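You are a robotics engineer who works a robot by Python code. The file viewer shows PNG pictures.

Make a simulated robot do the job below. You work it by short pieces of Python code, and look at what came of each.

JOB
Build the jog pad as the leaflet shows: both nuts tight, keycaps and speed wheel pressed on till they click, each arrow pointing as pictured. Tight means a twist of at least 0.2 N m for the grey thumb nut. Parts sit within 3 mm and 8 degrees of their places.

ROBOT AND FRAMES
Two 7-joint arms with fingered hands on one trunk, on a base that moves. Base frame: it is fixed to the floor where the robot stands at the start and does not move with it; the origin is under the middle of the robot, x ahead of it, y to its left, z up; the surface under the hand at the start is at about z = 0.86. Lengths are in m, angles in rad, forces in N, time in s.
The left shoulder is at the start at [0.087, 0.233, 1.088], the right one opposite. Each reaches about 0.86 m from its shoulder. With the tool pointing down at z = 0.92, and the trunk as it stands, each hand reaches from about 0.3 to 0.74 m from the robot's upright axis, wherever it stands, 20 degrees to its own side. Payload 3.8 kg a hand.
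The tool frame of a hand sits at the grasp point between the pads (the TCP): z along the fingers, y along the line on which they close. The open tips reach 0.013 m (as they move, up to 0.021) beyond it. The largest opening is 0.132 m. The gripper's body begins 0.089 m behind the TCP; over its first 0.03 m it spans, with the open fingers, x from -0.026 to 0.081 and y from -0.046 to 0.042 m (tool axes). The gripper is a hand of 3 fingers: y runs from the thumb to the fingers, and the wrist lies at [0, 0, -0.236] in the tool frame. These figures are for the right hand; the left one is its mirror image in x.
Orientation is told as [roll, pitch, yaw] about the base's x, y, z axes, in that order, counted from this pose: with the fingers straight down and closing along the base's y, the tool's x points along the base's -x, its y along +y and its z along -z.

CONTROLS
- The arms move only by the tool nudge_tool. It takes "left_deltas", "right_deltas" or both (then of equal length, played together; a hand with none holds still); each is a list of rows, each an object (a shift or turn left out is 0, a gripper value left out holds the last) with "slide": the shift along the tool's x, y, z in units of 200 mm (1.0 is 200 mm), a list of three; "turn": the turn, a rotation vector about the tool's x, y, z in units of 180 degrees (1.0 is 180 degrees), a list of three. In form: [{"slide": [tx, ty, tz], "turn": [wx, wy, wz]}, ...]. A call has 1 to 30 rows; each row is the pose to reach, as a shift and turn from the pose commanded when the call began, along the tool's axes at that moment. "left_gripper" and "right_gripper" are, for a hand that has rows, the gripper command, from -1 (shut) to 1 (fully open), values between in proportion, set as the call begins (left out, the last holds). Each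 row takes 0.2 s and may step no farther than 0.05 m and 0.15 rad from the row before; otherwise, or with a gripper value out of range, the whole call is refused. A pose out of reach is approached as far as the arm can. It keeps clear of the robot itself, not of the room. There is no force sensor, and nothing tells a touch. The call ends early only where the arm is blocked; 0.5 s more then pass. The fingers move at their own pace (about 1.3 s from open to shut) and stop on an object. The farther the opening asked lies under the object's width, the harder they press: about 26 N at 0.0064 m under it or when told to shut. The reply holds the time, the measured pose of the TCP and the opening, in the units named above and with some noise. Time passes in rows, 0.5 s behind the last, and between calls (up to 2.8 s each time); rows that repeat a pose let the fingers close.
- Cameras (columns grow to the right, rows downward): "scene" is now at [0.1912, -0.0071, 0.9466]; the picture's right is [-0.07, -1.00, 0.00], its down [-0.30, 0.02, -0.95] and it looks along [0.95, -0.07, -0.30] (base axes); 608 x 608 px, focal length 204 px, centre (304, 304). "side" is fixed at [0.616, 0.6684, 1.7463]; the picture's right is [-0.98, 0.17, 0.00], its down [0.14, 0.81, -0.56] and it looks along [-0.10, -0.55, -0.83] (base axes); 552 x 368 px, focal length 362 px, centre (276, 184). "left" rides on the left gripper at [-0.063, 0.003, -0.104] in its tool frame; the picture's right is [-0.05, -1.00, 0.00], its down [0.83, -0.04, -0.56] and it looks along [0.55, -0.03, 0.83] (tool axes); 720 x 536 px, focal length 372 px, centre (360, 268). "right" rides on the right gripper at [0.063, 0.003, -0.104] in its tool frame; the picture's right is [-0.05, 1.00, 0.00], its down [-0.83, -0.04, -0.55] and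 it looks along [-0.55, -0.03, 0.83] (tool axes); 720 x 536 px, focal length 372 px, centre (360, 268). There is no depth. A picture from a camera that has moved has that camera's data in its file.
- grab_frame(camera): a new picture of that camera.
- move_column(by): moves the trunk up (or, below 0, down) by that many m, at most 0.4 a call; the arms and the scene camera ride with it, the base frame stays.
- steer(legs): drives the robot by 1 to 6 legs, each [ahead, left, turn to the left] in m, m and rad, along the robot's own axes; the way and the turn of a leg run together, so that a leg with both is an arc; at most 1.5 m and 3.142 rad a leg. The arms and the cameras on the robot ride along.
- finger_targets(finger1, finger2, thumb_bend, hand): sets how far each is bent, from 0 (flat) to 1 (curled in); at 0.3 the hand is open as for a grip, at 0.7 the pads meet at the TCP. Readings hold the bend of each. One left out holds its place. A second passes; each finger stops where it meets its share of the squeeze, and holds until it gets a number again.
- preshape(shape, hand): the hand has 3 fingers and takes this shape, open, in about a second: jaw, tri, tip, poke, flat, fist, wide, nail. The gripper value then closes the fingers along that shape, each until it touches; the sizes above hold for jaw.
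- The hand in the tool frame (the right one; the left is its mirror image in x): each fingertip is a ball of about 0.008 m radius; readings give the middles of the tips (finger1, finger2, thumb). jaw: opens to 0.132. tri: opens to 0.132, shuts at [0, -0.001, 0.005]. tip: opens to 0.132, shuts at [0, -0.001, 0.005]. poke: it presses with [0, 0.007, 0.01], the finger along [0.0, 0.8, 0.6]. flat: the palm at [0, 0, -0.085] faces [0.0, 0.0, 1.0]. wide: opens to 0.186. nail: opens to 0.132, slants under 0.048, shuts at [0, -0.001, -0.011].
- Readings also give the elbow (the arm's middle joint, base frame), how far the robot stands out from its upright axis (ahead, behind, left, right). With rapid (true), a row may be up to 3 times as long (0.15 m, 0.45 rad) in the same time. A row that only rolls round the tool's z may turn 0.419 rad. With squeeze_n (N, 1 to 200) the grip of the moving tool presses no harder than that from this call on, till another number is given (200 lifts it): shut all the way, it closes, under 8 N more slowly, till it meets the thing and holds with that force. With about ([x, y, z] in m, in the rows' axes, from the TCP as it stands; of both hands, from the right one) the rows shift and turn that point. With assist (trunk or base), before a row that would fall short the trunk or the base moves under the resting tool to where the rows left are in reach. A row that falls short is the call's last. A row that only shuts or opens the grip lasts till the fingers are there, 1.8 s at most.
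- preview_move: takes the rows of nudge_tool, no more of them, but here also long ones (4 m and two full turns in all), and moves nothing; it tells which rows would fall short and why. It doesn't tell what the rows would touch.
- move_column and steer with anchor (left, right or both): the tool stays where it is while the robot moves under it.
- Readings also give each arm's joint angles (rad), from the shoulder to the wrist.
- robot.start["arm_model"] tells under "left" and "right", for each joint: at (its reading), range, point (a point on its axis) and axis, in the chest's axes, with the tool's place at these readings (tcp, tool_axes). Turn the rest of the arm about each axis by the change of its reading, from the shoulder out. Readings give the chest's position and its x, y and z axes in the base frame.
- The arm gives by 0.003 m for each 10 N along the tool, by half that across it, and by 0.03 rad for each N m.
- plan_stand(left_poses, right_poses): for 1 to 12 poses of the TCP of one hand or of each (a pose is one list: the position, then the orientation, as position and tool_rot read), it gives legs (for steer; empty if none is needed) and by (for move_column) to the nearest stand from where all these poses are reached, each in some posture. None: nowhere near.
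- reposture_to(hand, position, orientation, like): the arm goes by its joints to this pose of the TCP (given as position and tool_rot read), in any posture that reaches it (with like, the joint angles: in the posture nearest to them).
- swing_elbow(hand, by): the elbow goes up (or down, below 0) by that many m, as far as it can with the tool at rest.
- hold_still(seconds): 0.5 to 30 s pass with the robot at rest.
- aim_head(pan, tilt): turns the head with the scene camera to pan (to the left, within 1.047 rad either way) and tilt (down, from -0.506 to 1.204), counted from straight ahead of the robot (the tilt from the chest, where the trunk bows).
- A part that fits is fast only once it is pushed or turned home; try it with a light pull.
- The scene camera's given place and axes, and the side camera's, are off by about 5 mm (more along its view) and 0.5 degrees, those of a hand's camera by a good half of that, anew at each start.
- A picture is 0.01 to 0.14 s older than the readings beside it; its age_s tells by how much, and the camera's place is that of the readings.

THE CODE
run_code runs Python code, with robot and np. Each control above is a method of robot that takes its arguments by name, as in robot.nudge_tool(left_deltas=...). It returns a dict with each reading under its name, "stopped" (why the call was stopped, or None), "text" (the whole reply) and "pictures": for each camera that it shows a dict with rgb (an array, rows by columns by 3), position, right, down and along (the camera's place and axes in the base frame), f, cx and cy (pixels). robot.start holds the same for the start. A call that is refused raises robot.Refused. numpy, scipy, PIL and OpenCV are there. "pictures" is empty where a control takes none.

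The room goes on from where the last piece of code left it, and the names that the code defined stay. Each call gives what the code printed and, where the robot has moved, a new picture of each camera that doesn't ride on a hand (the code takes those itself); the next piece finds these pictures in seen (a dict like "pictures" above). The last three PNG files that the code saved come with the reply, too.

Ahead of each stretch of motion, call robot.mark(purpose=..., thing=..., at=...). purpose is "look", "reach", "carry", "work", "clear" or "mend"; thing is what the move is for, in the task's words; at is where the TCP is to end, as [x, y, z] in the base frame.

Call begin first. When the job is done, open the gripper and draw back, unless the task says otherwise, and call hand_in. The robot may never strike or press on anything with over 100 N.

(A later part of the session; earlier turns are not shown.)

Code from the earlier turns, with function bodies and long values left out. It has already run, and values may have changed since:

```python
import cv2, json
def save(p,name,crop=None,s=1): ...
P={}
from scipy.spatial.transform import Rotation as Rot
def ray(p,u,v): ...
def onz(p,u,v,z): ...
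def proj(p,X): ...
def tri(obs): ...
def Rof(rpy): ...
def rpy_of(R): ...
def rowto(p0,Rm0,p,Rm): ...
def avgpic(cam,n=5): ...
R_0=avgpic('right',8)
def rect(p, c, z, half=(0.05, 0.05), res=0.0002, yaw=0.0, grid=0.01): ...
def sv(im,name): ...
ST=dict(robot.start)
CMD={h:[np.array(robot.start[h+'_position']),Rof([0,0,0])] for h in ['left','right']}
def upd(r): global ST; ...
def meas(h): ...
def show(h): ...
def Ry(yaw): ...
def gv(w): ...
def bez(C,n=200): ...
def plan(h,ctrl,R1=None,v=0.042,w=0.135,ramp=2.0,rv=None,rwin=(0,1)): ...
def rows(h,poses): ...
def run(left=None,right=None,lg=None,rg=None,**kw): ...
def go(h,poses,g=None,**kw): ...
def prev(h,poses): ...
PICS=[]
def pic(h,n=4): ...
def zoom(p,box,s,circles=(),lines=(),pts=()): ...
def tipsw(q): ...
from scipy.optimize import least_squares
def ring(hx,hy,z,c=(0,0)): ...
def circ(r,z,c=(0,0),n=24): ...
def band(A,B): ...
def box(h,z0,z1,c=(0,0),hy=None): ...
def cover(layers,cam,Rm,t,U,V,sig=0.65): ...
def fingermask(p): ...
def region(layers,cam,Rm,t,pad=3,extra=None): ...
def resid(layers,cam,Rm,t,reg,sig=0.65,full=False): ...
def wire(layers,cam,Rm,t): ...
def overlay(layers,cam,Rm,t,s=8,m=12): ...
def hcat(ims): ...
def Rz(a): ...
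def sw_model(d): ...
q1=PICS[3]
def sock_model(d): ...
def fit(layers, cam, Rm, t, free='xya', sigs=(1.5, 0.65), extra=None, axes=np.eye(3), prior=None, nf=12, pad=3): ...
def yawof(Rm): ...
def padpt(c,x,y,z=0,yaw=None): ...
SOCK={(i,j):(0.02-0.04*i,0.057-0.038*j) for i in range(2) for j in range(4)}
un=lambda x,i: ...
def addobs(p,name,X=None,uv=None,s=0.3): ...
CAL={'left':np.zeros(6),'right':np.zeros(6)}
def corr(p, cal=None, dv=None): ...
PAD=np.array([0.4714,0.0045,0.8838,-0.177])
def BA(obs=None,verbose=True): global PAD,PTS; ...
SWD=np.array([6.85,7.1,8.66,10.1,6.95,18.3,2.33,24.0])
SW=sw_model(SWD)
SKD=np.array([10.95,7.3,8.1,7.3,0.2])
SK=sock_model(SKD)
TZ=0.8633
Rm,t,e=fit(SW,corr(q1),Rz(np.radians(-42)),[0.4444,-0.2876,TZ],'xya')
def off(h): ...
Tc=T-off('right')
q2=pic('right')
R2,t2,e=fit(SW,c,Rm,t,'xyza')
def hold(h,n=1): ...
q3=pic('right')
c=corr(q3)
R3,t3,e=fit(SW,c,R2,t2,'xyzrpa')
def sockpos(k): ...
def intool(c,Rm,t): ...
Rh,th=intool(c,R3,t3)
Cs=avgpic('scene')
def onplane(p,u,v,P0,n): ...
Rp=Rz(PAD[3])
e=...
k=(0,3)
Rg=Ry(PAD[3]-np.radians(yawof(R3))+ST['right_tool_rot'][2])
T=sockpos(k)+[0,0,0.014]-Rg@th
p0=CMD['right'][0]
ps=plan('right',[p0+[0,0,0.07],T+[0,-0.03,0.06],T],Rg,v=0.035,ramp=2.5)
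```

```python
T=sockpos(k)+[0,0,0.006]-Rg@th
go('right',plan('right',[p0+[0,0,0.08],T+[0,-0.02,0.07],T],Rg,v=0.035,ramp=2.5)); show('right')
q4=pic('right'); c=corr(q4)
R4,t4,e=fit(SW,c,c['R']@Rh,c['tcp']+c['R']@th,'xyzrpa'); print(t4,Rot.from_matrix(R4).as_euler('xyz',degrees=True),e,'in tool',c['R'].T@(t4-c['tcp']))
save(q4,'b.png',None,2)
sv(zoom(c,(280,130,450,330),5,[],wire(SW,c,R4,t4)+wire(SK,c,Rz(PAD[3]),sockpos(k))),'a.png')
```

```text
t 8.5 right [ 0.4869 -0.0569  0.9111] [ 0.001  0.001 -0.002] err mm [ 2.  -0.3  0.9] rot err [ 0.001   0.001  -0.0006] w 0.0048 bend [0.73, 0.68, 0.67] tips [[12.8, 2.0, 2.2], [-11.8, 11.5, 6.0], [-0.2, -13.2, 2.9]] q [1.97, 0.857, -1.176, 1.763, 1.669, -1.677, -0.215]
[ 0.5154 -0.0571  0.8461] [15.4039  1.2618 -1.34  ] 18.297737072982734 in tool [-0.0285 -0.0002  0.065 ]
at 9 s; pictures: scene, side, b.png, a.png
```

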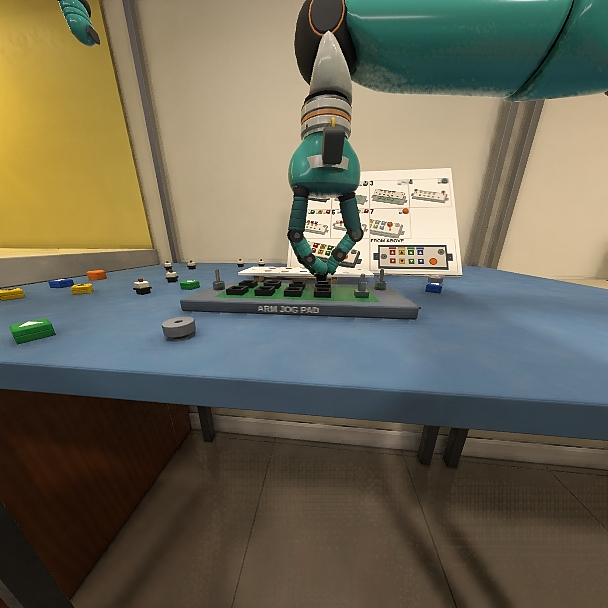

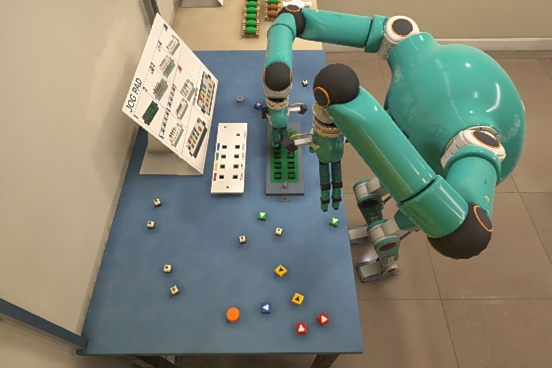

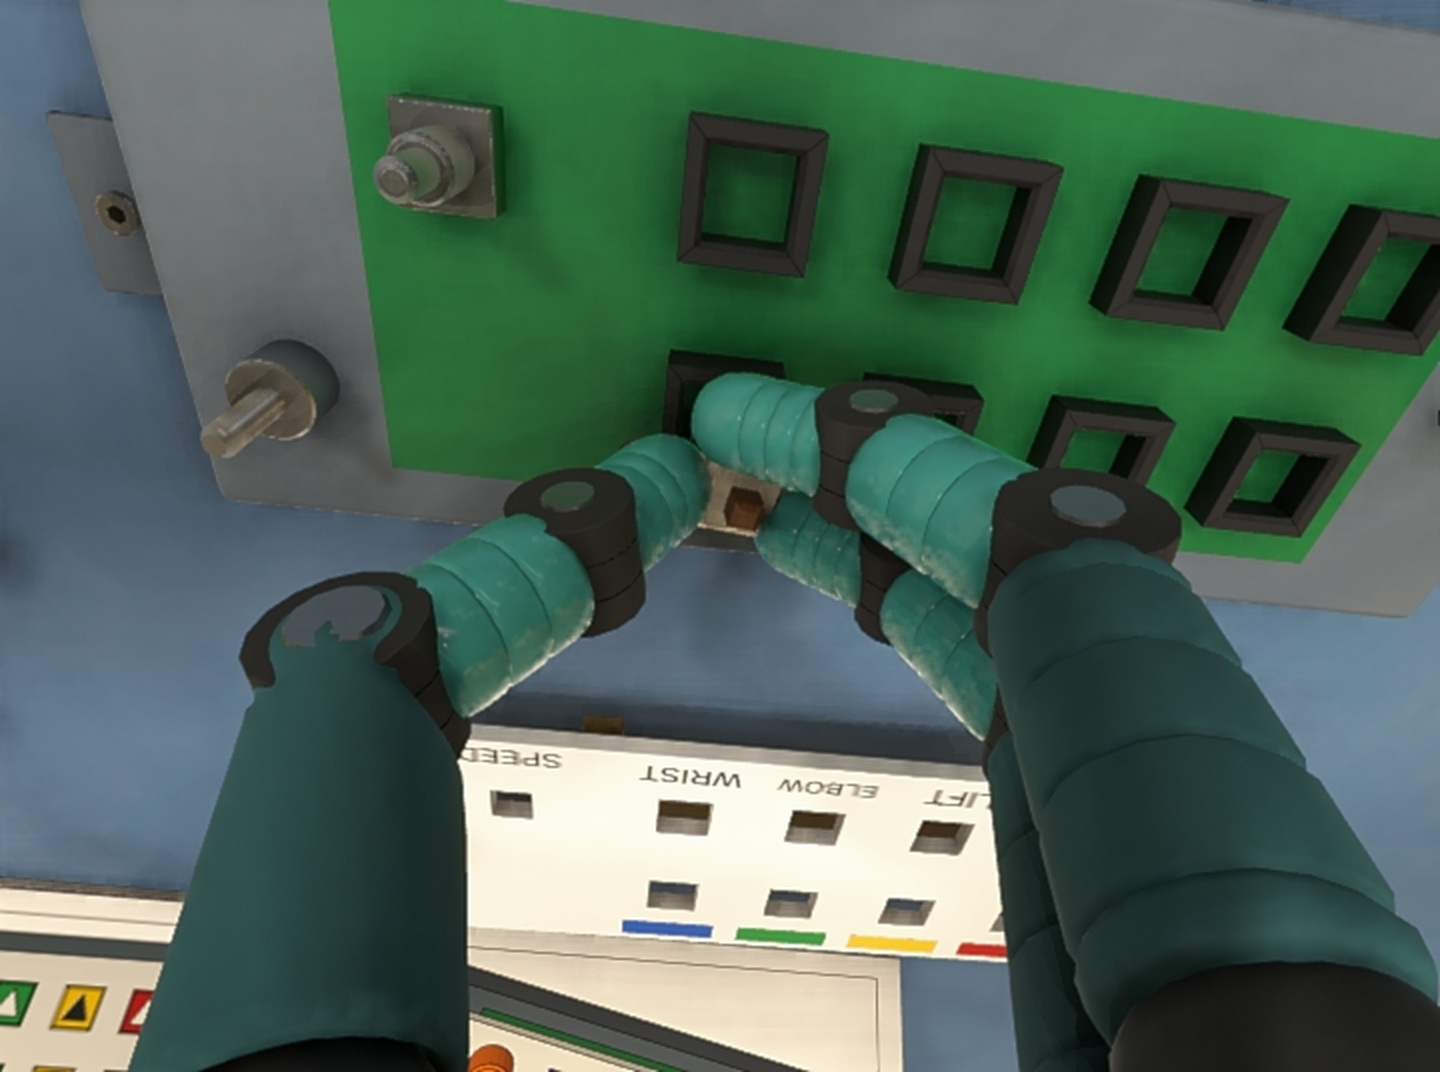

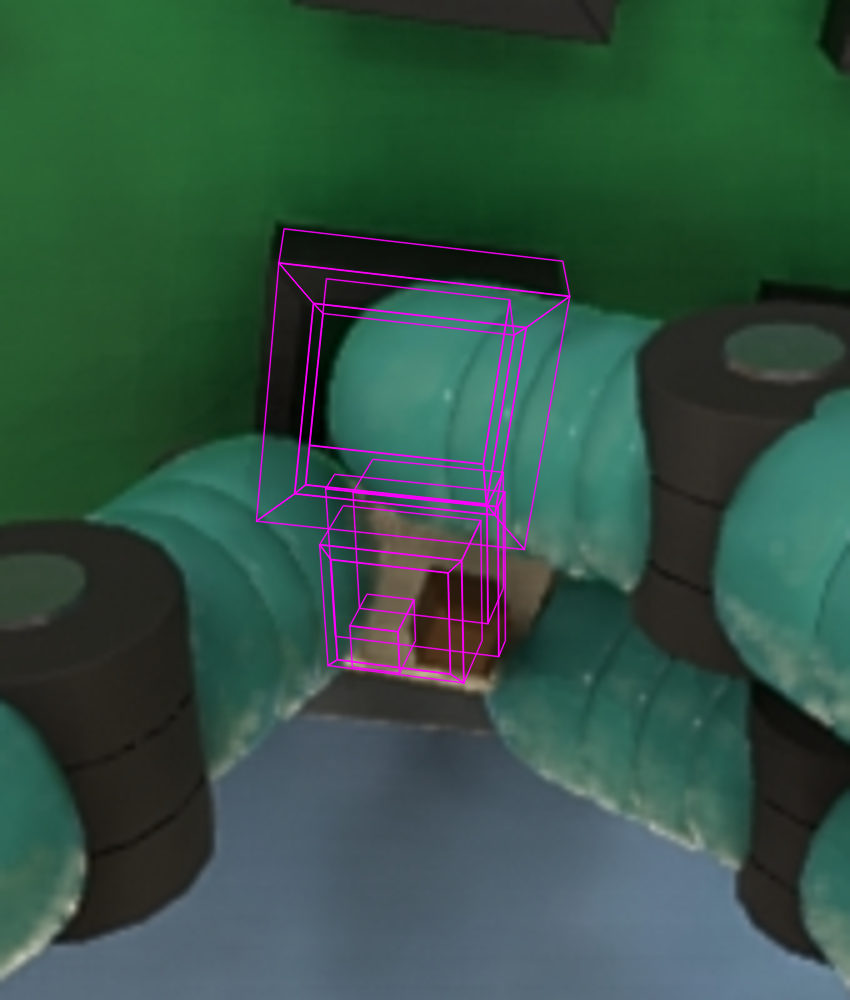

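```python
q4=pic('right',8); c=corr(q4); Cs=avgpic('scene',8)
im=zoom(c,(335,210,405,285),12); im=np.clip(im.astype(float)*1.5,0,255).astype(np.uint8)
sv(hcat([im,zoom(Cs,(300,250,350,300),18)]),'a.png')
```

```text
at 9 s; pictures: a.png
```

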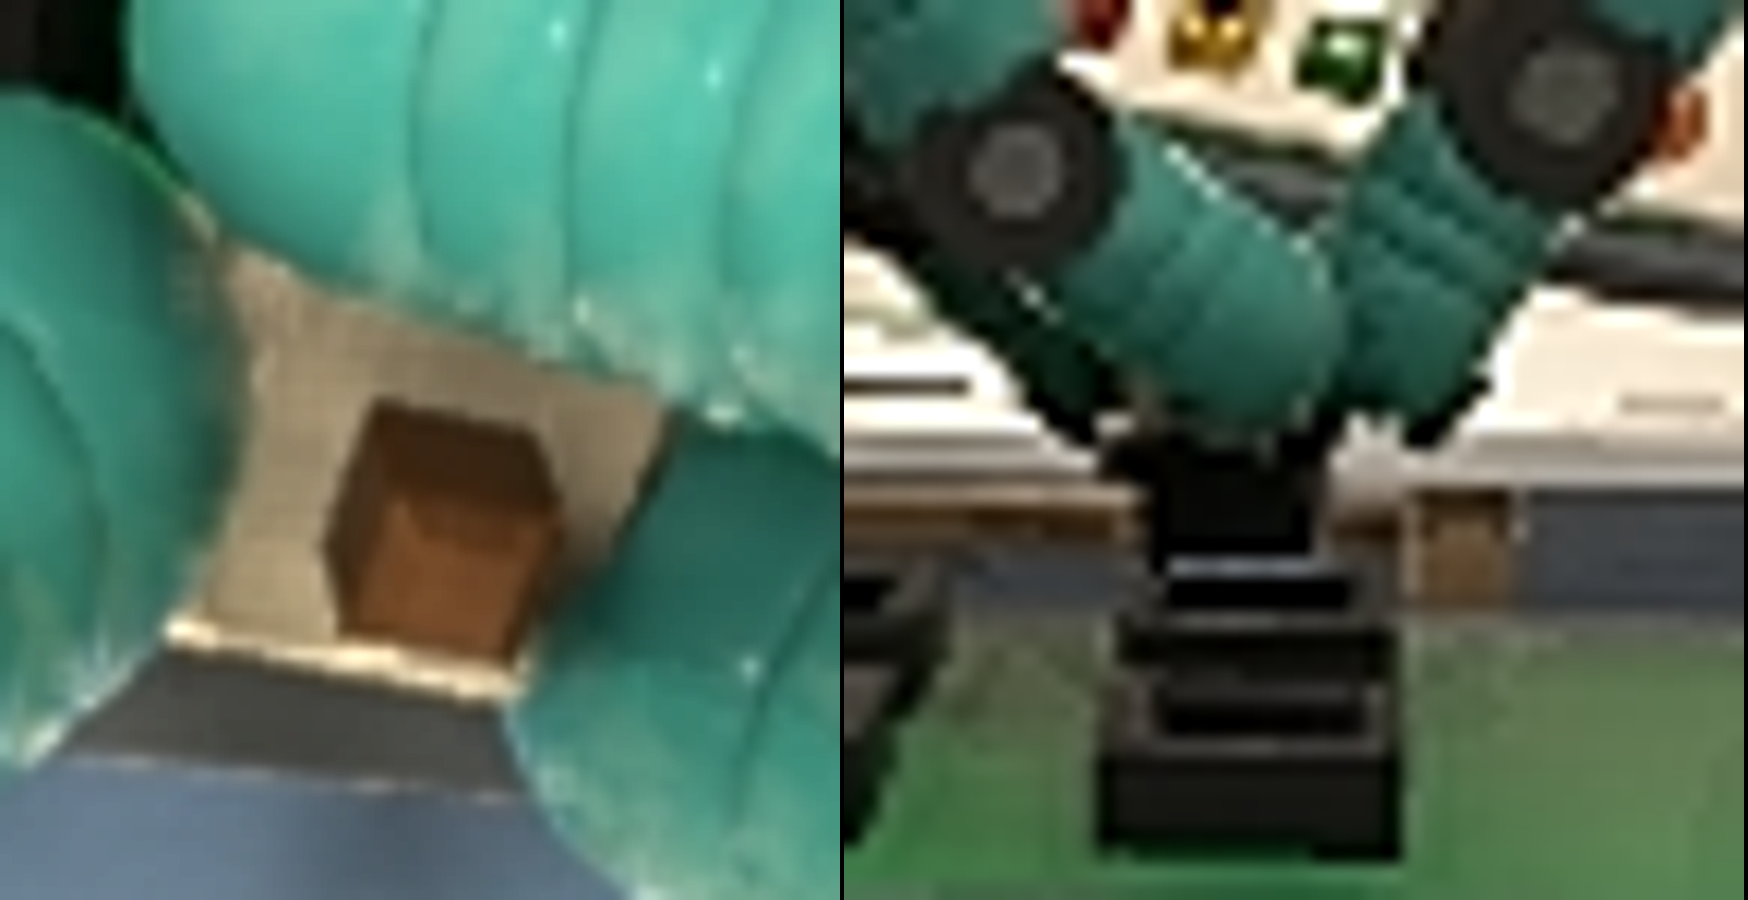

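```python
# switch frame ~ base axes: image up = -x, image right = +y
hs=SWD[6]*1e-3;zh=SWD[5]*1e-3;zs=SWD[7]*1e-3
pp=[([-hs,-hs,zh],(372,400)),([-hs,hs,zh],(525,420)),([hs,-hs,zh],(325,545)),([-hs,hs,zs],(562,535)),([hs,hs,zs],(512,668)),([hs,-hs,zs],(345,640))]
def f(x):
    Rm=Rot.from_rotvec(x[3:]).as_matrix()@Rz(PAD[3]); t=c['tcp']+x[:3]*1e-3
    r=[proj(c,Rm@np.array(X)+t)-(np.array(uv)/12+[335,210]) for X,uv in pp]
    return np.r_[np.ravel(r),((Rm@[0,0,0.015]+t)[2]-(c['tcp'][2]-0.005))*500]
s=least_squares(f,np.array([0,0,-20,0,0,0.]));print(s.x,s.fun)
R4=Rot.from_rotvec(s.x[3:]).as_matrix()@Rz(PAD[3]);t4=c['tcp']+s.x[:3]*1e-3
ims=[zoom(c,(335,200,405,285),10,[],wire(SW,c,R4,t4))]
R5,t5,e=fit(SW,c,R4,t4,'xyrpa',sigs=(0.65,));print(t5-c['tcp'],Rot.from_matrix(R5).as_euler('xyz',degrees=True),e)
ims.append(zoom(c,(335,200,405,285),10,[],wire(SW,c,R5,t5)))
sv(hcat(ims),'a.png')
for kk in [(1,3),(1,2),(1,1),(0,0)]:
    _,t,e=fit(SK,c,Rz(PAD[3]),sockpos(kk),'xy'); print(kk,(t-sockpos(kk))*1e3,e); addobs(q4,('sock',kk),uv=proj(c,t),s=0.25)
BA()
```

```text
[  0.4298  -0.9951 -20.2283  -0.11    -0.0259  -0.1431] [-0.3189 -0.302   0.2608  0.5031 -0.0439 -0.4577 -0.1406 -0.575  -0.0283  0.4282  0.2714  0.4184 -0.1619]
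[-0.0005 -0.0038 -0.0202] [-14.862   -3.94   -24.0811] 10.78287080221984
(1, 3) [-0.7674 -0.2898  0.    ] 4.808622611134881
(1, 2) [-0.6014  0.0067  0.    ] 4.928315420162441
(1, 1) [-0.3976  0.3897  0.    ] 5.2926144951977
(0, 0) [0.1847 0.6032 0.    ] 5.429818485202237
left [ 1.27 -1.91 -1.1   1.98  2.    2.49] [1.5 1.  1.5 3.3 3.5 2.5]
right [-0.36 -3.9  -0.68  3.58  1.97 -1.44] [0.7 0.5 0.8 1.8 2.7 2.1]
pad [ 0.4747  0.0006  0.8845 -0.1774] [0.7 0.5 0.9 2.1] rms 0.30159870859943566
{'sw7': [444.3, -287.7, 882.0]}
 view 0 [-0.35 -0.17  0.28  0.71  0.19 -0.69]
 view 1 [-0.01 -0.02  0.01 -0.08  0.08 -0.16]
 view 3 [ 0.05 -0.    0.04 -0.02 -0.12 -0.03]
 view 7 [ 0.29  0.19 -0.35 -0.71  0.04  0.55]
at 9 s; pictures: a.png
```

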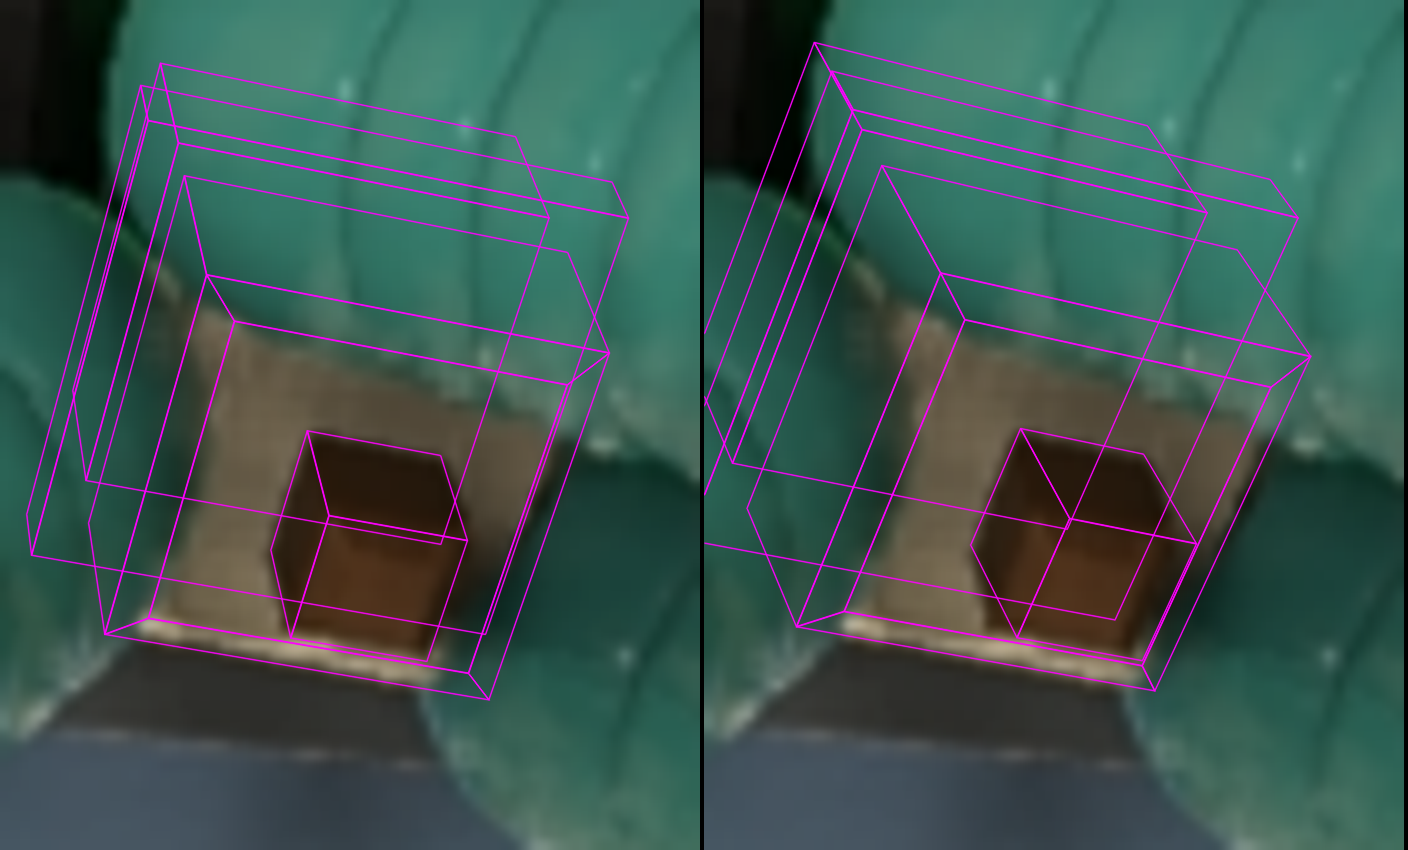

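```python
c=corr(q4)
im=zoom(c,(330,45,545,160),8); im=(255*np.clip(im/110.,0,1)**0.9).astype(np.uint8); sv(im,'a.png')
im=zoom(q1,(35,40,120,120),10); im=(255*np.clip(im/90.,0,1)).astype(np.uint8)
im2=zoom(R_0,(0,155,60,215),13); im2=(255*np.clip(im2/70.,0,1)).astype(np.uint8)
sv(hcat([im,im2]),'b.png')
```

```text
at 9 s; pictures: a.png, b.png
```

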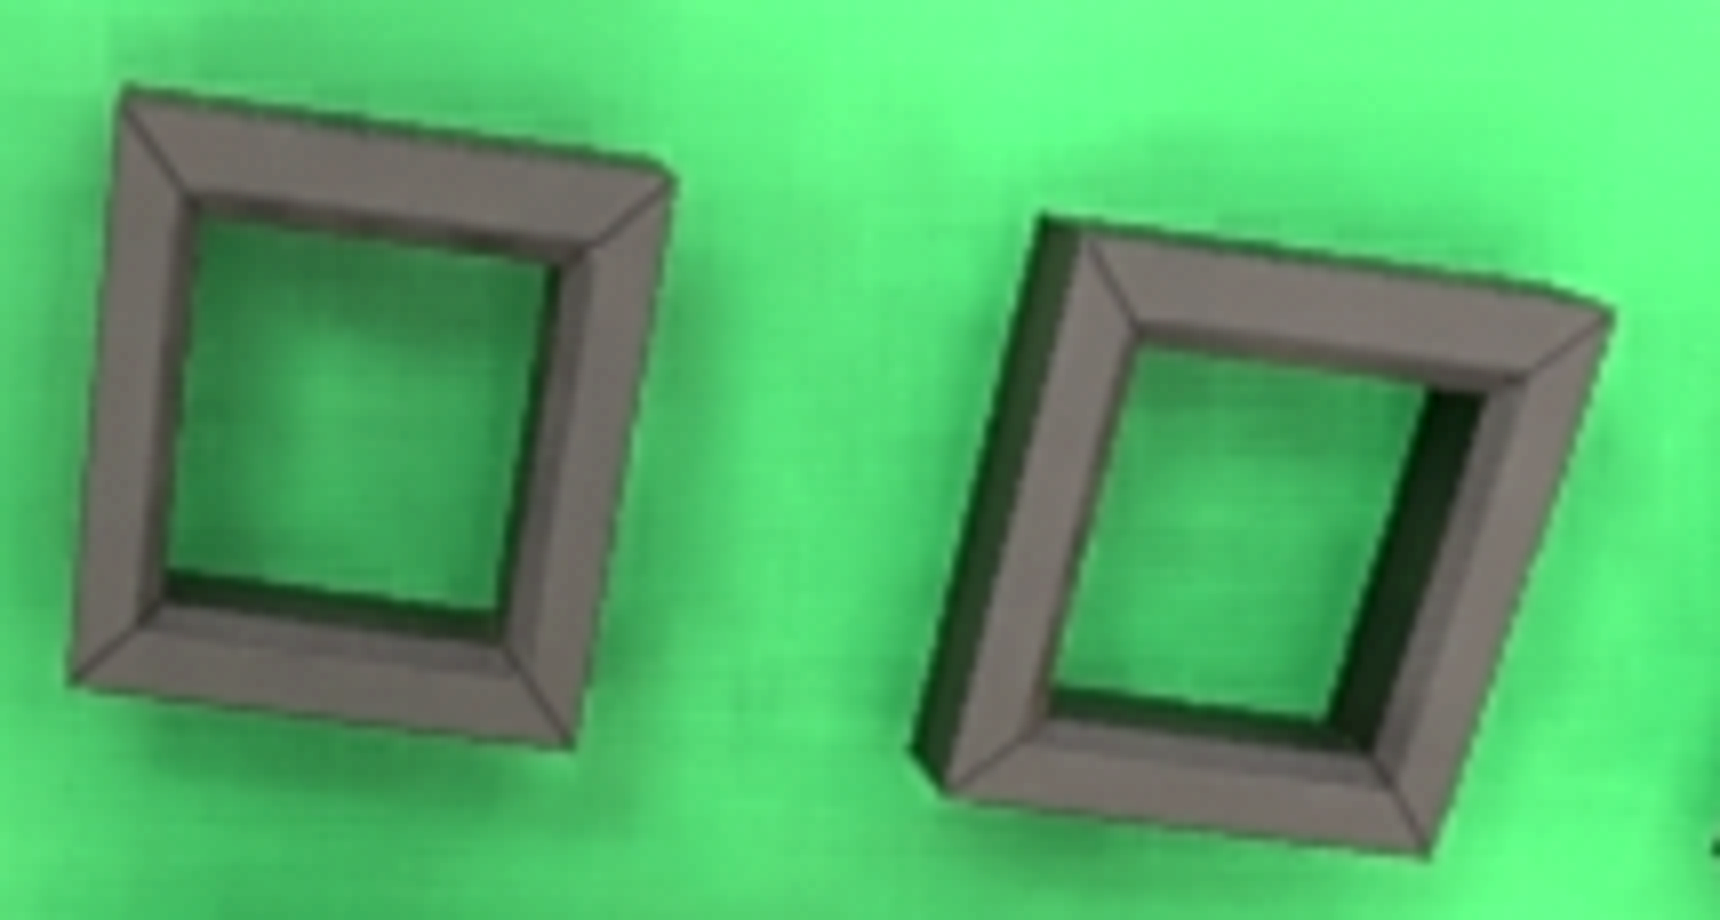

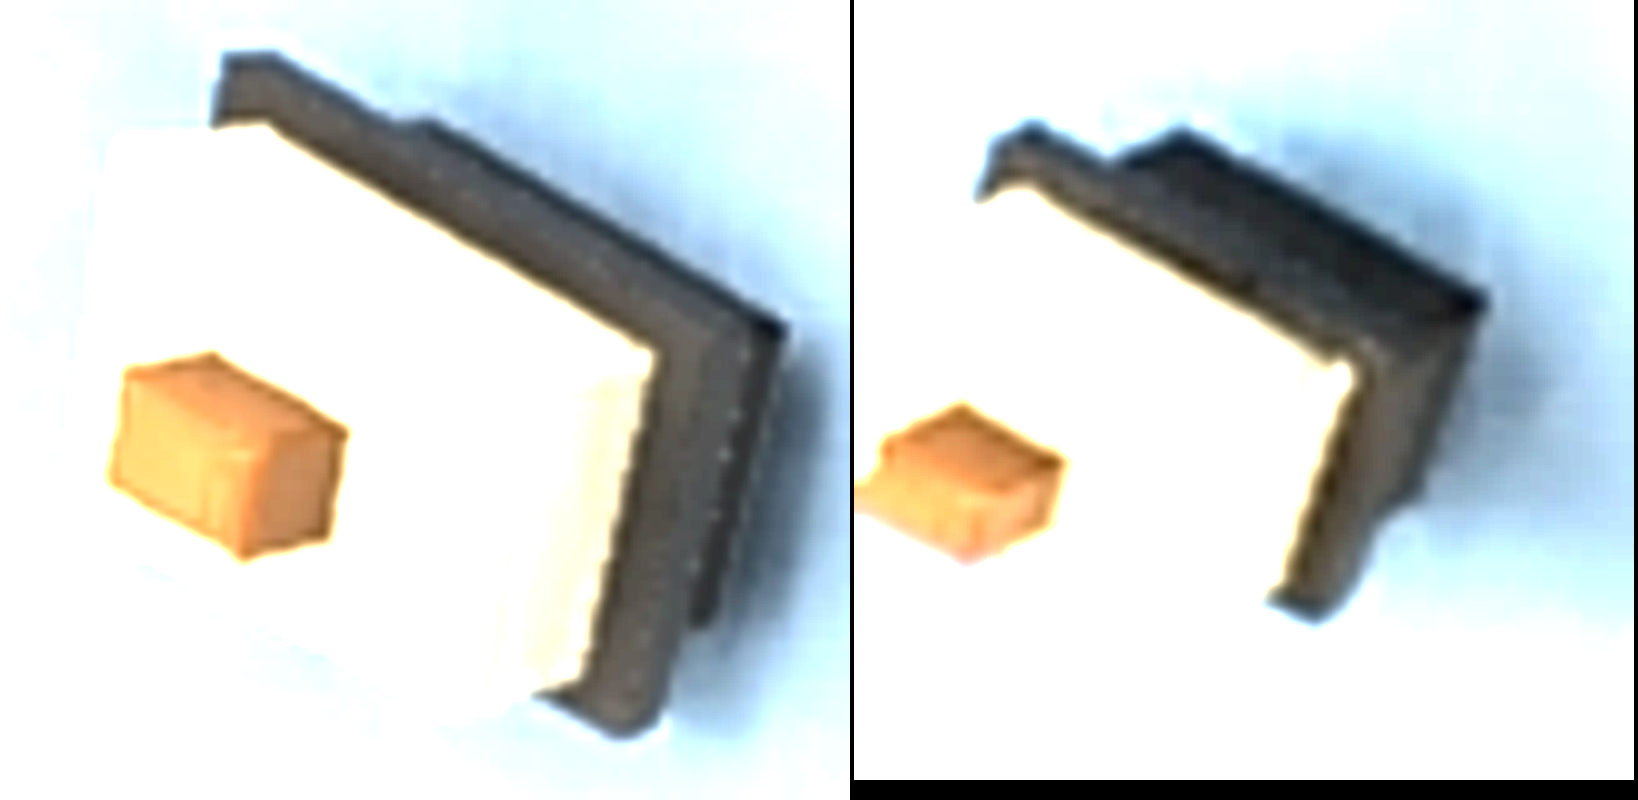

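```python
ks=[(1,3),(1,2),(1,1)]
x=np.r_[[11,7.3,8.2,7.3,0.9],np.array([sockpos(kk)[:2] for kk in ks]).ravel()*1e3]
un=lambda x,i:(Rz(PAD[3]),np.r_[x[5+2*i:7+2*i]*1e-3,PAD[2]])
regs=[region(sock_model(x[:5]),c,*un(x,i)) for i in range(3)]
s=least_squares(lambda dx:np.concatenate([resid(sock_model((x+dx)[:5]),c,*un(x+dx,i),regs[i]) for i in range(3)]),np.zeros(len(x)),max_nfev=10,loss='soft_l1',f_scale=15);x=x+s.x
print(x[:5]); SKD=x[:5].copy(); SK=sock_model(SKD)
FILLED=set()
def visible(c,layers,Rm,t,frac=0.8):
    uv=proj(c,np.vstack([F for L in layers for F in L])@Rm.T+t)
    if uv[:,0].min()<2 or uv[:,1].min()<2 or uv[:,0].max()>717 or uv[:,1].max()>533: return False
    if 'fm' not in c: c['fm']=fingermask(c)
    m=np.zeros(c['rgb'].shape[:2],np.uint8); cv2.fillConvexPoly(m,cv2.convexHull(np.round(uv).astype(np.int32)),1)
    return 1-c['fm'][m>0].mean()>frac
def padfit(c,ks,add=False,free=(0,1,2,3)):
    ob=[]
    for kk in ks:
        if kk in FILLED:
            _,t,e=fit(SW,c,Rz(PAD[3]),sockpos(kk)-[0,0,SEAT],'xy'); ob.append((kk,0.0183-SEAT,proj(c,t+[0,0,0.0183]),e))
        else:
            _,t,e=fit(SK,c,Rz(PAD[3]),sockpos(kk),'xy'); ob.append((kk,0,proj(c,t),e))
            if add: addobs(c['raw'],('sock',kk),uv=proj(c,t),s=0.25)
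    def f(d):
        p=PAD+d*1e-3
        return np.r_[np.ravel([(proj(c,padpt(p[:3],*SOCK[kk],z,p[3]))-uv)/0.25 for kk,z,uv,e in ob]),d/[2,2,0.8,2]]
    s=least_squares(f,np.zeros(4)); print('padfit d',s.x.round(2),'res px',(s.fun[:-4]*0.25).round(2),'e',[round(o[3],1) for o in ob])
    return PAD+s.x*1e-3
SEAT=0.0072
pl=padfit(c,[(1,3),(1,2),(1,1),(0,0)])
hh=SWD[4]*1e-3
def ldist(c,A,B,uv):
    a,b=proj(c,A),proj(c,B);e=(b-a)/np.linalg.norm(b-a);return e[0]*(uv[1]-a[1])-e[1]*(uv[0]-a[0])
def f(x):
    Rm=Rot.from_rotvec(x[3:]).as_matrix()@Rz(PAD[3]); t=c['tcp']+x[:3]*1e-3; W=lambda X:Rm@np.array(X)+t; U=lambda uv:np.array(uv)/12+[335,210]
    r=[proj(c,W(X))-U(uv) for X,uv in pp]
    l=[ldist(c,W([hh,-hh,zh-.0005]),W([hh,hh,zh-.0005]),U(uv))*2 for uv in [(175,645),(510,700)]]+[ldist(c,W([-hh,hh,zh-.0005]),W([hh,hh,zh-.0005]),U(uv)) for uv in [(672,425),(608,530)]]
    return np.r_[np.ravel(r),l,(W([0,0,0.015])[2]-(c['tcp'][2]-0.0052))*1000]
s=least_squares(f,np.array([0,0,-20,0,0,0.]));print(s.x,s.fun.round(1))
R4=Rot.from_rotvec(s.x[3:]).as_matrix()@Rz(PAD[3]);t4=c['tcp']+s.x[:3]*1e-3
print('offset in pad frame',Rz(pl[3]).T@(t4-padpt(pl[:3],*SOCK[k],0,pl[3]))*1e3)
def goal(h,c,Rnow,tnow,Rgoal,tgoal):
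    dR=Rgoal@Rnow.T
    return c['cmd'][0]+(tgoal+dR@(c['tcp']-tnow)-c['tcp']), dR@c['cmd'][1]
pg,Rg=goal('right',c,R4,t4,Rz(pl[3]),padpt(pl[:3],*SOCK[k],0.002,pl[3])); print(pg-CMD['right'][0],rpy_of(Rg))
```

```text
[11.0645  7.3229  8.3681  7.7867  0.5591]
padfit d [-0.22 -0.2   0.9  -0.66] res px [ 0.03  0.02  0.01  0.02 -0.06 -0.03  0.02 -0.03] e [4.6, 4.3, 4.4, 4.3]
[ -0.3653  -2.8825 -20.2894  -0.1996   0.0156  -0.1963] [-0.6 -0.5 -0.5  0.3 -1.1 -0.9  0.5 -0.2 -0.1  0.4  0.7  0.5  0.  -0.  -0.1  1.4 -0.4]
offset in pad frame [ 2.5273 -0.078   5.371 ]
[-0.003  -0.0035 -0.0032] [ 0.1969 -0.0346  0.1914]
at 9 s; pictures: none, as the robot has not moved
```

```python
R4=Rz(pl[3])@Rot.from_rotvec(np.radians([-4.5,0,-5])).as_matrix(); t4=padpt(pl[:3],SOCK[k][0]+0.0028,SOCK[k][1]+0.0018,0.0054,pl[3])
pg,Rg=goal('right',c,R4,t4,Rz(pl[3]),padpt(pl[:3],*SOCK[k],0.002,pl[3]))
go('right',plan('right',[pg],Rg,v=0.005,w=0.06,ramp=1)); show('right')
q5=pic('right',8); c=corr(q5); Cs=avgpic('scene',8)
pl=padfit(c,[(1,3),(1,2),(1,1),(0,0)])
Rn=Rz(pl[3]);tn=padpt(pl[:3],*SOCK[k],0.002,pl[3])
im=zoom(c,(335,200,405,285),10,[],wire(SW,c,Rn,tn)); im=np.clip(im.astype(float)*1.5,0,255).astype(np.uint8)
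sv(hcat([im,zoom(Cs,(300,250,350,300),18)]),'a.png')
```

```text
t 9.6 right [ 0.4826 -0.0595  0.9072] [ 0.077 -0.019  0.085] err mm [ 1.1 -0.   0.4] rot err [ 0.0005 -0.0018 -0.0003] w 0.0048 bend [0.73, 0.68, 0.67] tips [[12.8, 2.0, 2.2], [-11.8, 11.5, 6.0], [-0.2, -13.2, 2.9]] q [1.923, 0.913, -1.138, 1.826, 1.662, -1.614, -0.307]
padfit d [-0.86 -1.8  -0.05  1.83] res px [ 0.09 -0.1  -0.   -0.02 -0.16  0.03  0.08  0.12] e [4.4, 4.7, 4.9, 7.8]
at 10 s; pictures: scene, side, a.png
```

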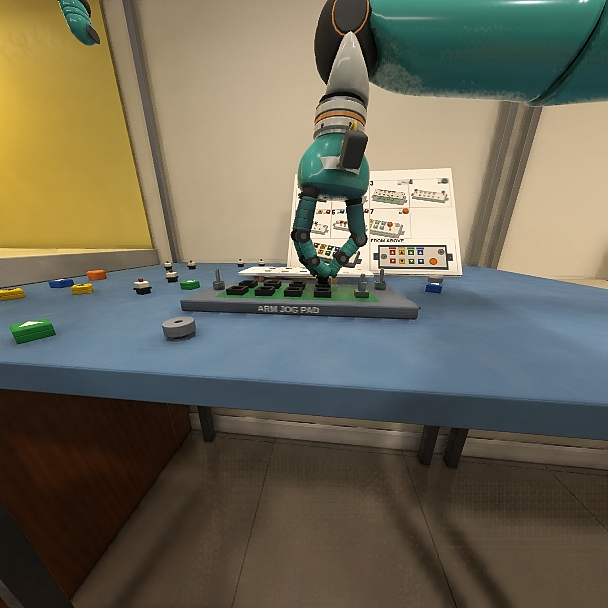

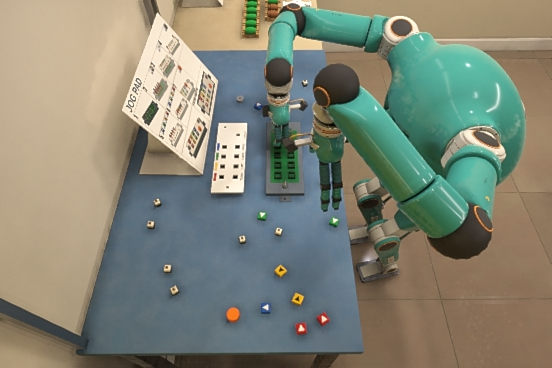

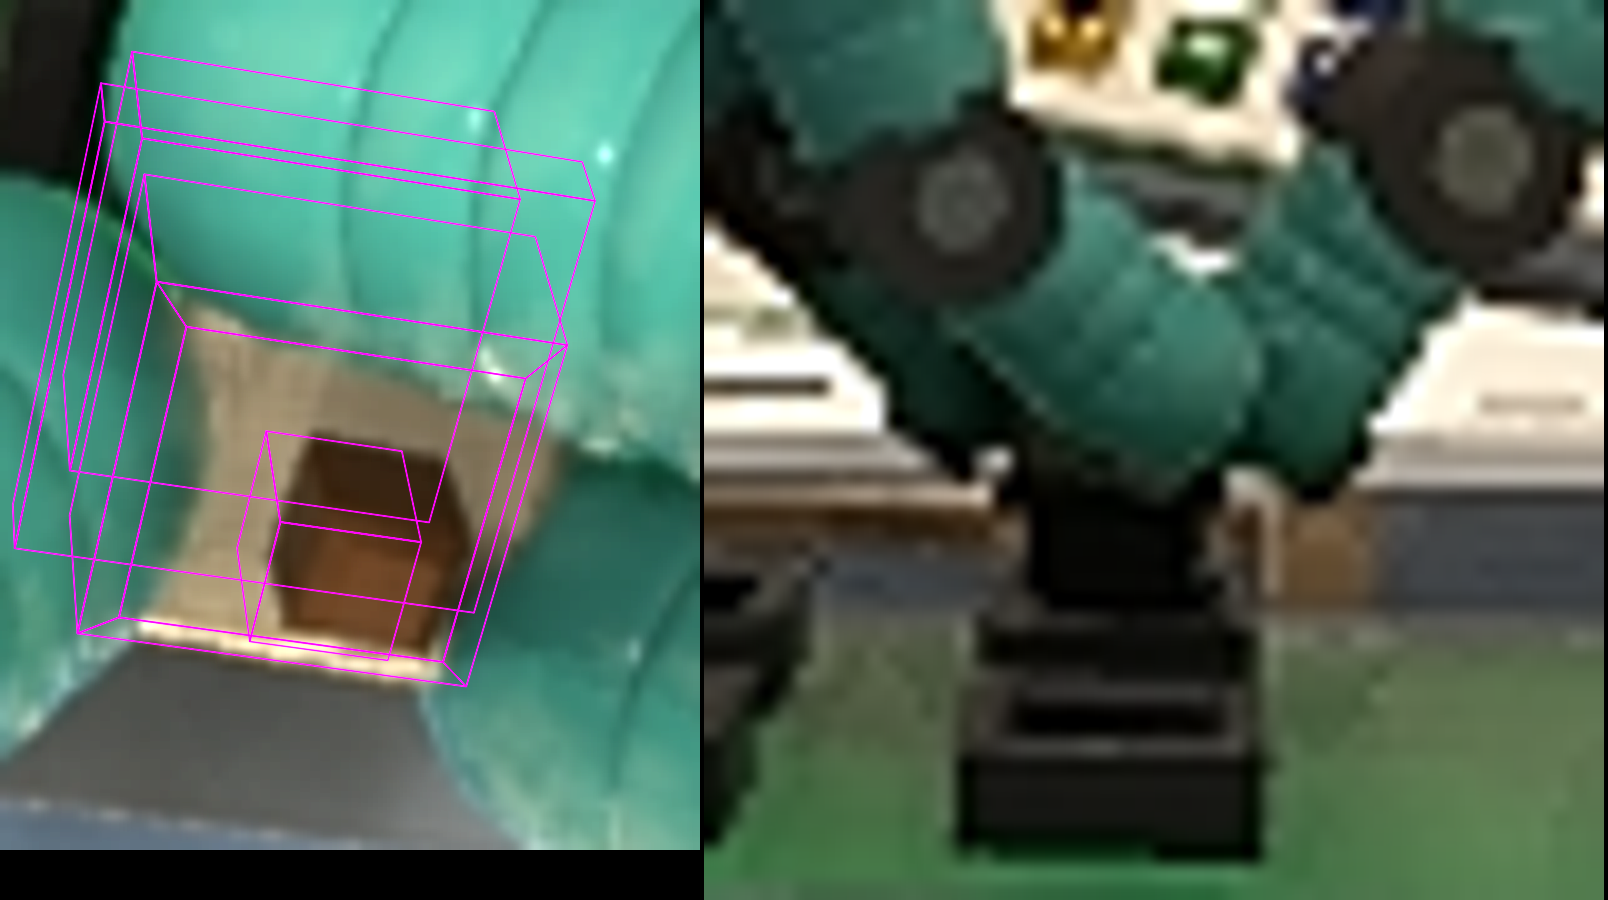

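```python
R5=Rz(pl[3])@Rot.from_rotvec(np.radians([-3,0,-1])).as_matrix(); t5=padpt(pl[:3],SOCK[k][0],SOCK[k][1]+0.0001,0.002,pl[3])
pg,Rg=goal('right',c,R5,t5,Rz(pl[3]),padpt(pl[:3],*SOCK[k],0.001,pl[3]))
ps=[(pg-[0,0,dz],Rg) for dz in [0,0.0015,0.003,0.0045]]
go('right',ps); show('right')
def swcheck(h,k,ks,zb):
    q=pic(h,6); c=corr(q); Cs=avgpic('scene',6)
    pl=padfit(c,ks)
    Rn=Rz(pl[3]);tn=padpt(pl[:3],*SOCK[k],zb,pl[3])
    u,v=proj(c,tn+[0,0,0.015])
    im=zoom(c,(u-42,v-45,u+42,v+40),10,[],wire(SW,c,Rn,tn)); im=np.clip(im.astype(float)*1.4,0,255).astype(np.uint8)
    u,v=proj(Cs,tn+[0,0,0.015])
    sv(hcat([im,zoom(Cs,(u-25,v-27,u+25,v+20),18)]),'a.png')
    print('tcp over socket (mm)',Rz(pl[3]).T@(c['tcp']-padpt(pl[:3],*SOCK[k],0,pl[3]))*1e3)
    return c,pl
print('expected',Rz(pl[3]).T@(c['tcp']+CMD['right'][0]-c['cmd'][0]-padpt(pl[:3],*SOCK[k],0,pl[3]))*1e3)
c,pl=swcheck('right',k,[(1,3),(1,2),(1,1)],-0.0035)
```

```text
t 10.7 right [ 0.4823 -0.0608  0.9016] [ 0.13  -0.034  0.101] err mm [ 1.  -0.2  0.3] rot err [ 0.0032 -0.0026 -0.0004] w 0.0045 bend [0.73, 0.68, 0.67] tips [[11.6, 1.0, 2.7], [-11.8, 11.5, 6.0], [-0.2, -13.2, 2.9]] q [1.885, 0.948, -1.117, 1.857, 1.653, -1.564, -0.335]
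expected [-1.196  -0.0683 17.2272]
padfit d [ 0.63 -0.38  0.02  1.09] res px [ 0.02 -0.06 -0.01 -0.01 -0.01  0.08] e [4.4, 4.5, 4.8]
tcp over socket (mm) [-2.4332 -1.8415 17.0326]
at 11 s; pictures: scene, side, a.png
```

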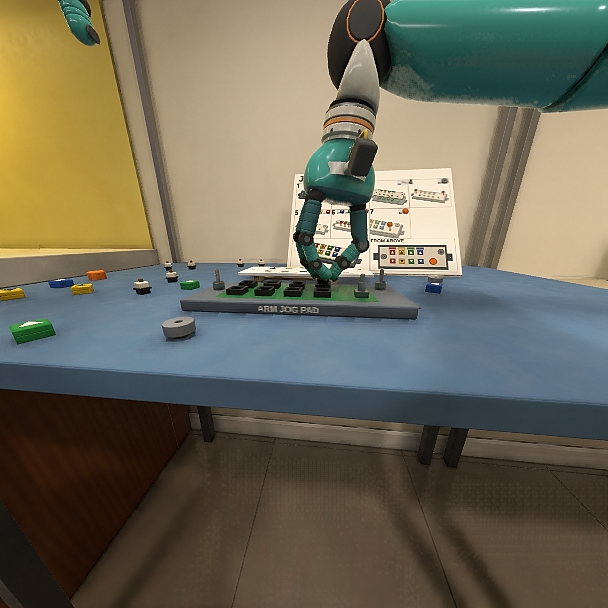

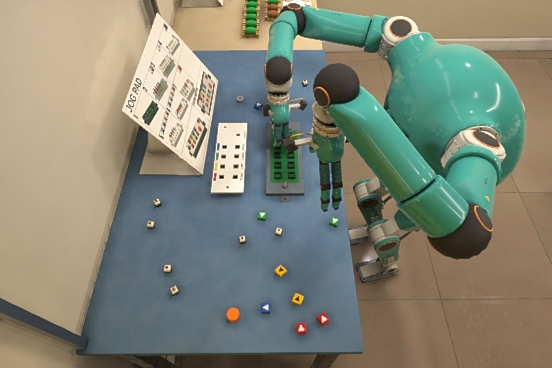

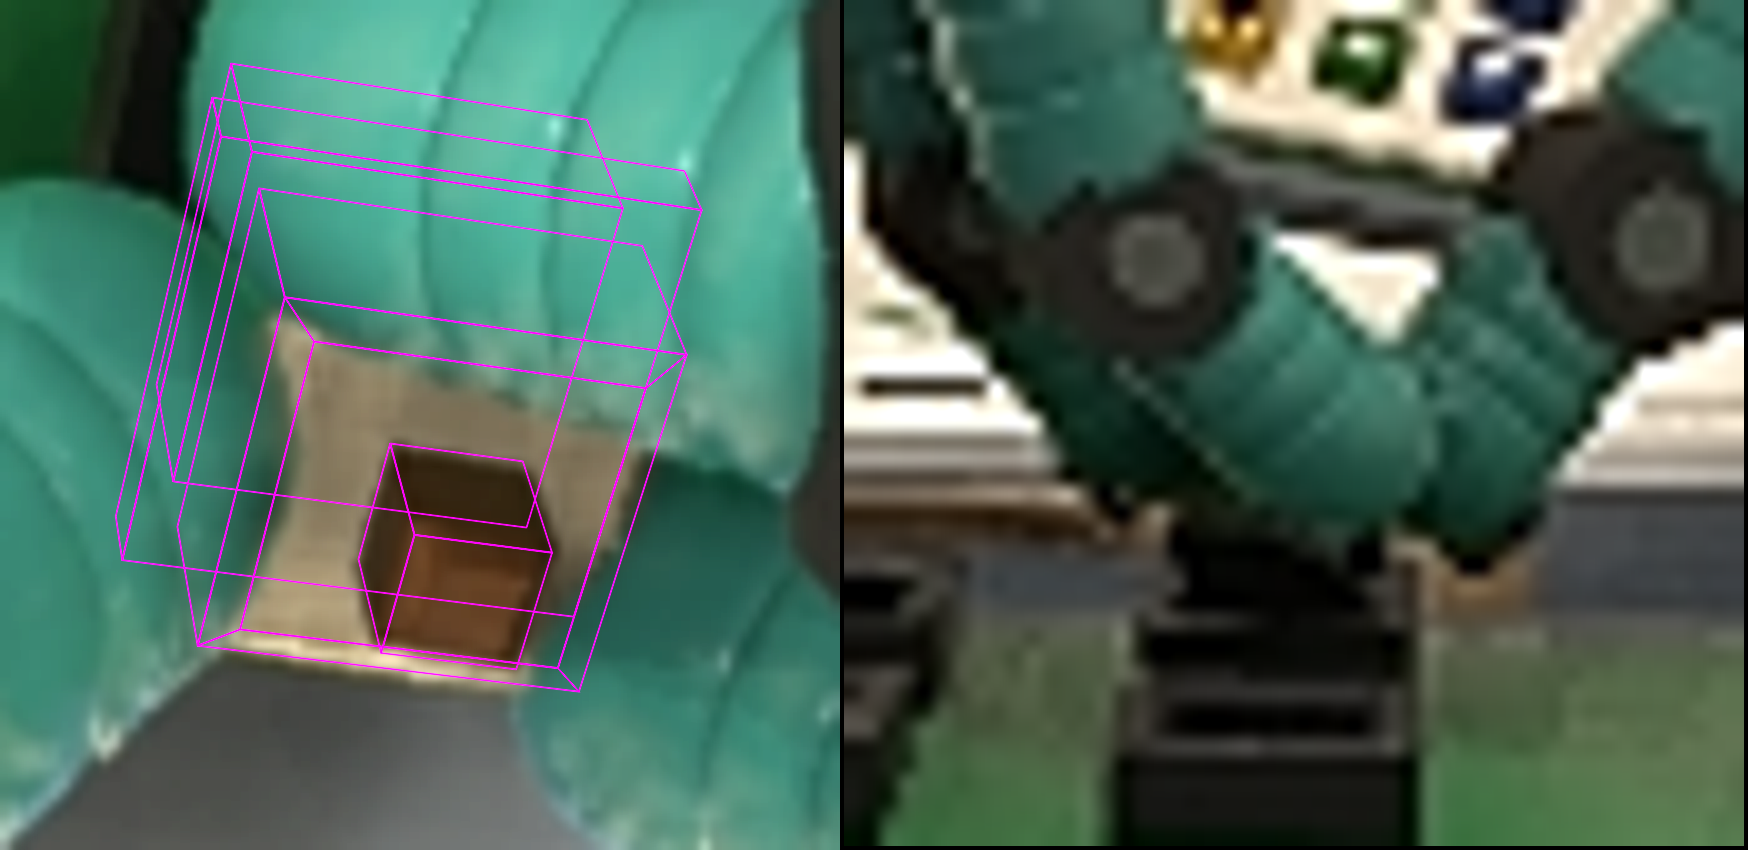

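```python
for p in PICS:
    ax=np.array([p['right'],p['down'],p['along']])
    print(p['id'],p['hand'],(p['R'].T@(p['position']-p['tcp'])*1e3).round(2),(p['cmd'][1].T@(p['position']-p['cmd'][0])*1e3).round(2),p['R'].T@p['along'],p['R'].T@p['right'],p['cmd'][1].T@p['along'],p['cmd'][1].T@p['right'])
```

```text
0 right [  62.1     5.8  -104.26] [  62.2    5.7 -104.2] [-0.5548 -0.0297  0.8314] [-0.0519  0.9986  0.0012] [-0.5556 -0.0289  0.8309] [-0.0519  0.9986  0.0001]
1 left [ -65.01    3.57 -104.34] [ -64.9    3.7 -104.4] [ 0.5545 -0.0296  0.8316] [-0.0509 -0.9987 -0.0016] [ 0.5536 -0.0307  0.8322] [-0.0529 -0.9986 -0.0017]
2 right [  62.1     5.8  -104.36] [  62.2    5.7 -104.2] [-0.5547 -0.0297  0.8315] [-0.0518  0.9986  0.0012] [-0.5555 -0.0289  0.831 ] [-0.0518  0.9986  0.0001]
3 right [  64.73    4.16 -104.57] [  64.62    5.37 -104.2 ] [-0.5555 -0.0276  0.831 ] [-0.0522  0.9986 -0.0018] [-0.5539 -0.0281  0.8321] [-0.0517  0.9987 -0.0007]
4 right [  63.25    4.62 -104.11] [  62.58    5.43 -105.  ] [-0.5545 -0.0301  0.8317] [-0.0551  0.9985 -0.0006] [-0.5545 -0.0316  0.8316] [-0.0548  0.9985  0.0014]
5 right [  63.25    4.62 -104.11] [  62.44    5.42 -104.9 ] [-0.5543 -0.0302  0.8318] [-0.0553  0.9985 -0.0006] [-0.5543 -0.0316  0.8317] [-0.0549  0.9985  0.0014]
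6 right [  64.61    5.18 -104.63] [  62.48    4.8  -105.61] [-0.5554 -0.0303  0.831 ] [-0.0558  0.9984 -0.0009] [-0.5545 -0.0298  0.8316] [-0.0564  0.9984 -0.0018]
7 right [  64.61    5.18 -104.63] [  62.48    4.8  -105.61] [-0.5554 -0.0303  0.831 ] [-0.0558  0.9984 -0.0009] [-0.5545 -0.0298  0.8316] [-0.0564  0.9984 -0.0018]
8 right [  63.95    3.45 -104.78] [  63.04    3.32 -105.04] [-0.5547 -0.0272  0.8317] [-0.051   0.9988 -0.0013] [-0.5562 -0.027   0.8306] [-0.0511  0.9987 -0.0018]
9 right [  62.56    5.16 -105.61] [  61.86    4.64 -105.7 ] [-0.5541 -0.0303  0.8319] [-0.0534  0.9986  0.0007] [-0.5565 -0.028   0.8303] [-0.0535  0.9986 -0.0023]
at 11 s; pictures: none, as the robot has not moved
```

```python
def mount(h):
    sx=1 if h=='right' else -1
    al=np.array([-0.5547*sx,-0.0295,0.8316]);al/=np.linalg.norm(al)
    ri=np.array([-0.053,0.9986*sx,0]);ri-=al*(al@ri);ri/=np.linalg.norm(ri)
    return np.array([0.0633*sx,0.0040,-0.1045]),np.array([ri,np.cross(al,ri),al])
MNT={h:mount(h) for h in ['left','right']}; print(MNT)
def corr(p,cal=None,dv=None):
    if 'raw' in p: p=p['raw']
    cal=CAL[p['hand']] if cal is None else cal
    q=dict(p); q['raw']=p
    tcp,R=p['cmd']
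    if dv is not None: tcp=tcp+dv[:3]*1e-3; R=Rot.from_rotvec(dv[3:]*1e-3).as_matrix()@R
    m,ax=MNT[p['hand']]
    q['tcp'],q['R']=tcp,R
    q['position']=tcp+R@(m+cal[:3]*1e-3)
    q['right'],q['down'],q['along']=ax@(R@Rot.from_rotvec(cal[3:]*1e-3).as_matrix()).T
    return q
def tipsw(q): return [q['cmd'][0]+q['cmd'][1]@t for t in q['tips']]
old=proj(dict(q2,**{k_:v for k_,v in [('position',q2['position'])]}),[0,0,0])
for qq,ks in [(q5,[(1,3),(1,2),(1,1)])]:
    cc=corr(qq)
    for kk in ks:
        _,t,e=fit(SK,cc,Rz(PAD[3]),sockpos(kk),'xy'); addobs(qq,('sock',kk),uv=proj(cc,t),s=0.25)
cc=corr(q2); _,t,e=fit(SW,cc,Rz(np.radians(-41.7)),[0.4444,-0.2885,TZ],'xy'); addobs(q2,'sw7',uv=proj(cc,t+[0,0,0.0183]))
BA()
robot.mark(purpose='work',thing='switch',at=(CMD['right'][0]-[0,0,0.004]).tolist())
p0,Rg=CMD['right']
go('right',[(p0-[0,0,dz],Rg) for dz in [0.002,0.004,0.006,0.0075]]); show('right')
c,pl=swcheck('right',k,[(1,3),(1,2),(1,1)],-SEAT)
```

```text
{'left': (array([-0.0633,  0.004 , -0.1045]), array([[-0.053 , -0.9986, -0.    ],
       [ 0.8304, -0.0441, -0.5555],
       [ 0.5547, -0.0295,  0.8315]])), 'right': (array([ 0.0633,  0.004 , -0.1045]), array([[-0.053 ,  0.9986,  0.    ],
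       [-0.8304, -0.0441, -0.5555],
       [-0.5547, -0.0295,  0.8315]]))}
left [ 0.91 -2.03 -0.46  2.69  1.65 -3.39] [1.5 1.  1.5 3.3 3.5 2.5]
right [-1.94 -2.64 -0.67  4.69  3.33 -6.44] [0.6 0.5 0.8 1.6 2.4 2. ]
pad [ 0.4747  0.0008  0.8837 -0.1707] [0.6 0.5 0.8 2. ] rms 0.21342199076585025
{'sw7': [446.4, -290.1, 879.9]}
 view 0 [-0.24  0.15  0.   -0.01 -0.27  0.55]
 view 1 [-0.01 -0.02  0.   -0.12  0.07  0.17]
 view 3 [-0.38  0.2  -0.29  0.4   0.79  0.02]
 view 4 [ 0.32 -0.26  0.23 -0.02 -0.02  0.  ]
 view 7 [ 0.08 -0.12  0.08  0.27 -0.22 -0.46]
 view 8 [ 0.21  0.05 -0.05 -0.1  -0.08 -0.04]
t 11.8 right [ 0.4819 -0.0607  0.8976] [ 0.132 -0.038  0.098] err mm [ 0.6 -0.1  3.8] rot err [ 0.0055 -0.0064 -0.0033] w 0.0051 bend [0.73, 0.68, 0.67] tips [[11.6, 1.0, 2.7], [-11.8, 11.5, 6.0], [0.3, -11.4, 2.2]] q [1.874, 0.946, -1.121, 1.859, 1.641, -1.557, -0.337]
padfit d [-0.33 -0.06 -2.61  2.98] res px [-0.11 -0.11  0.07 -0.2   0.06  0.39] e [6.7, 7.9, 8.5]
tcp over socket (mm) [-2.9028 -2.3499 12.7441]
at 12 s; pictures: scene, side, a.png
```

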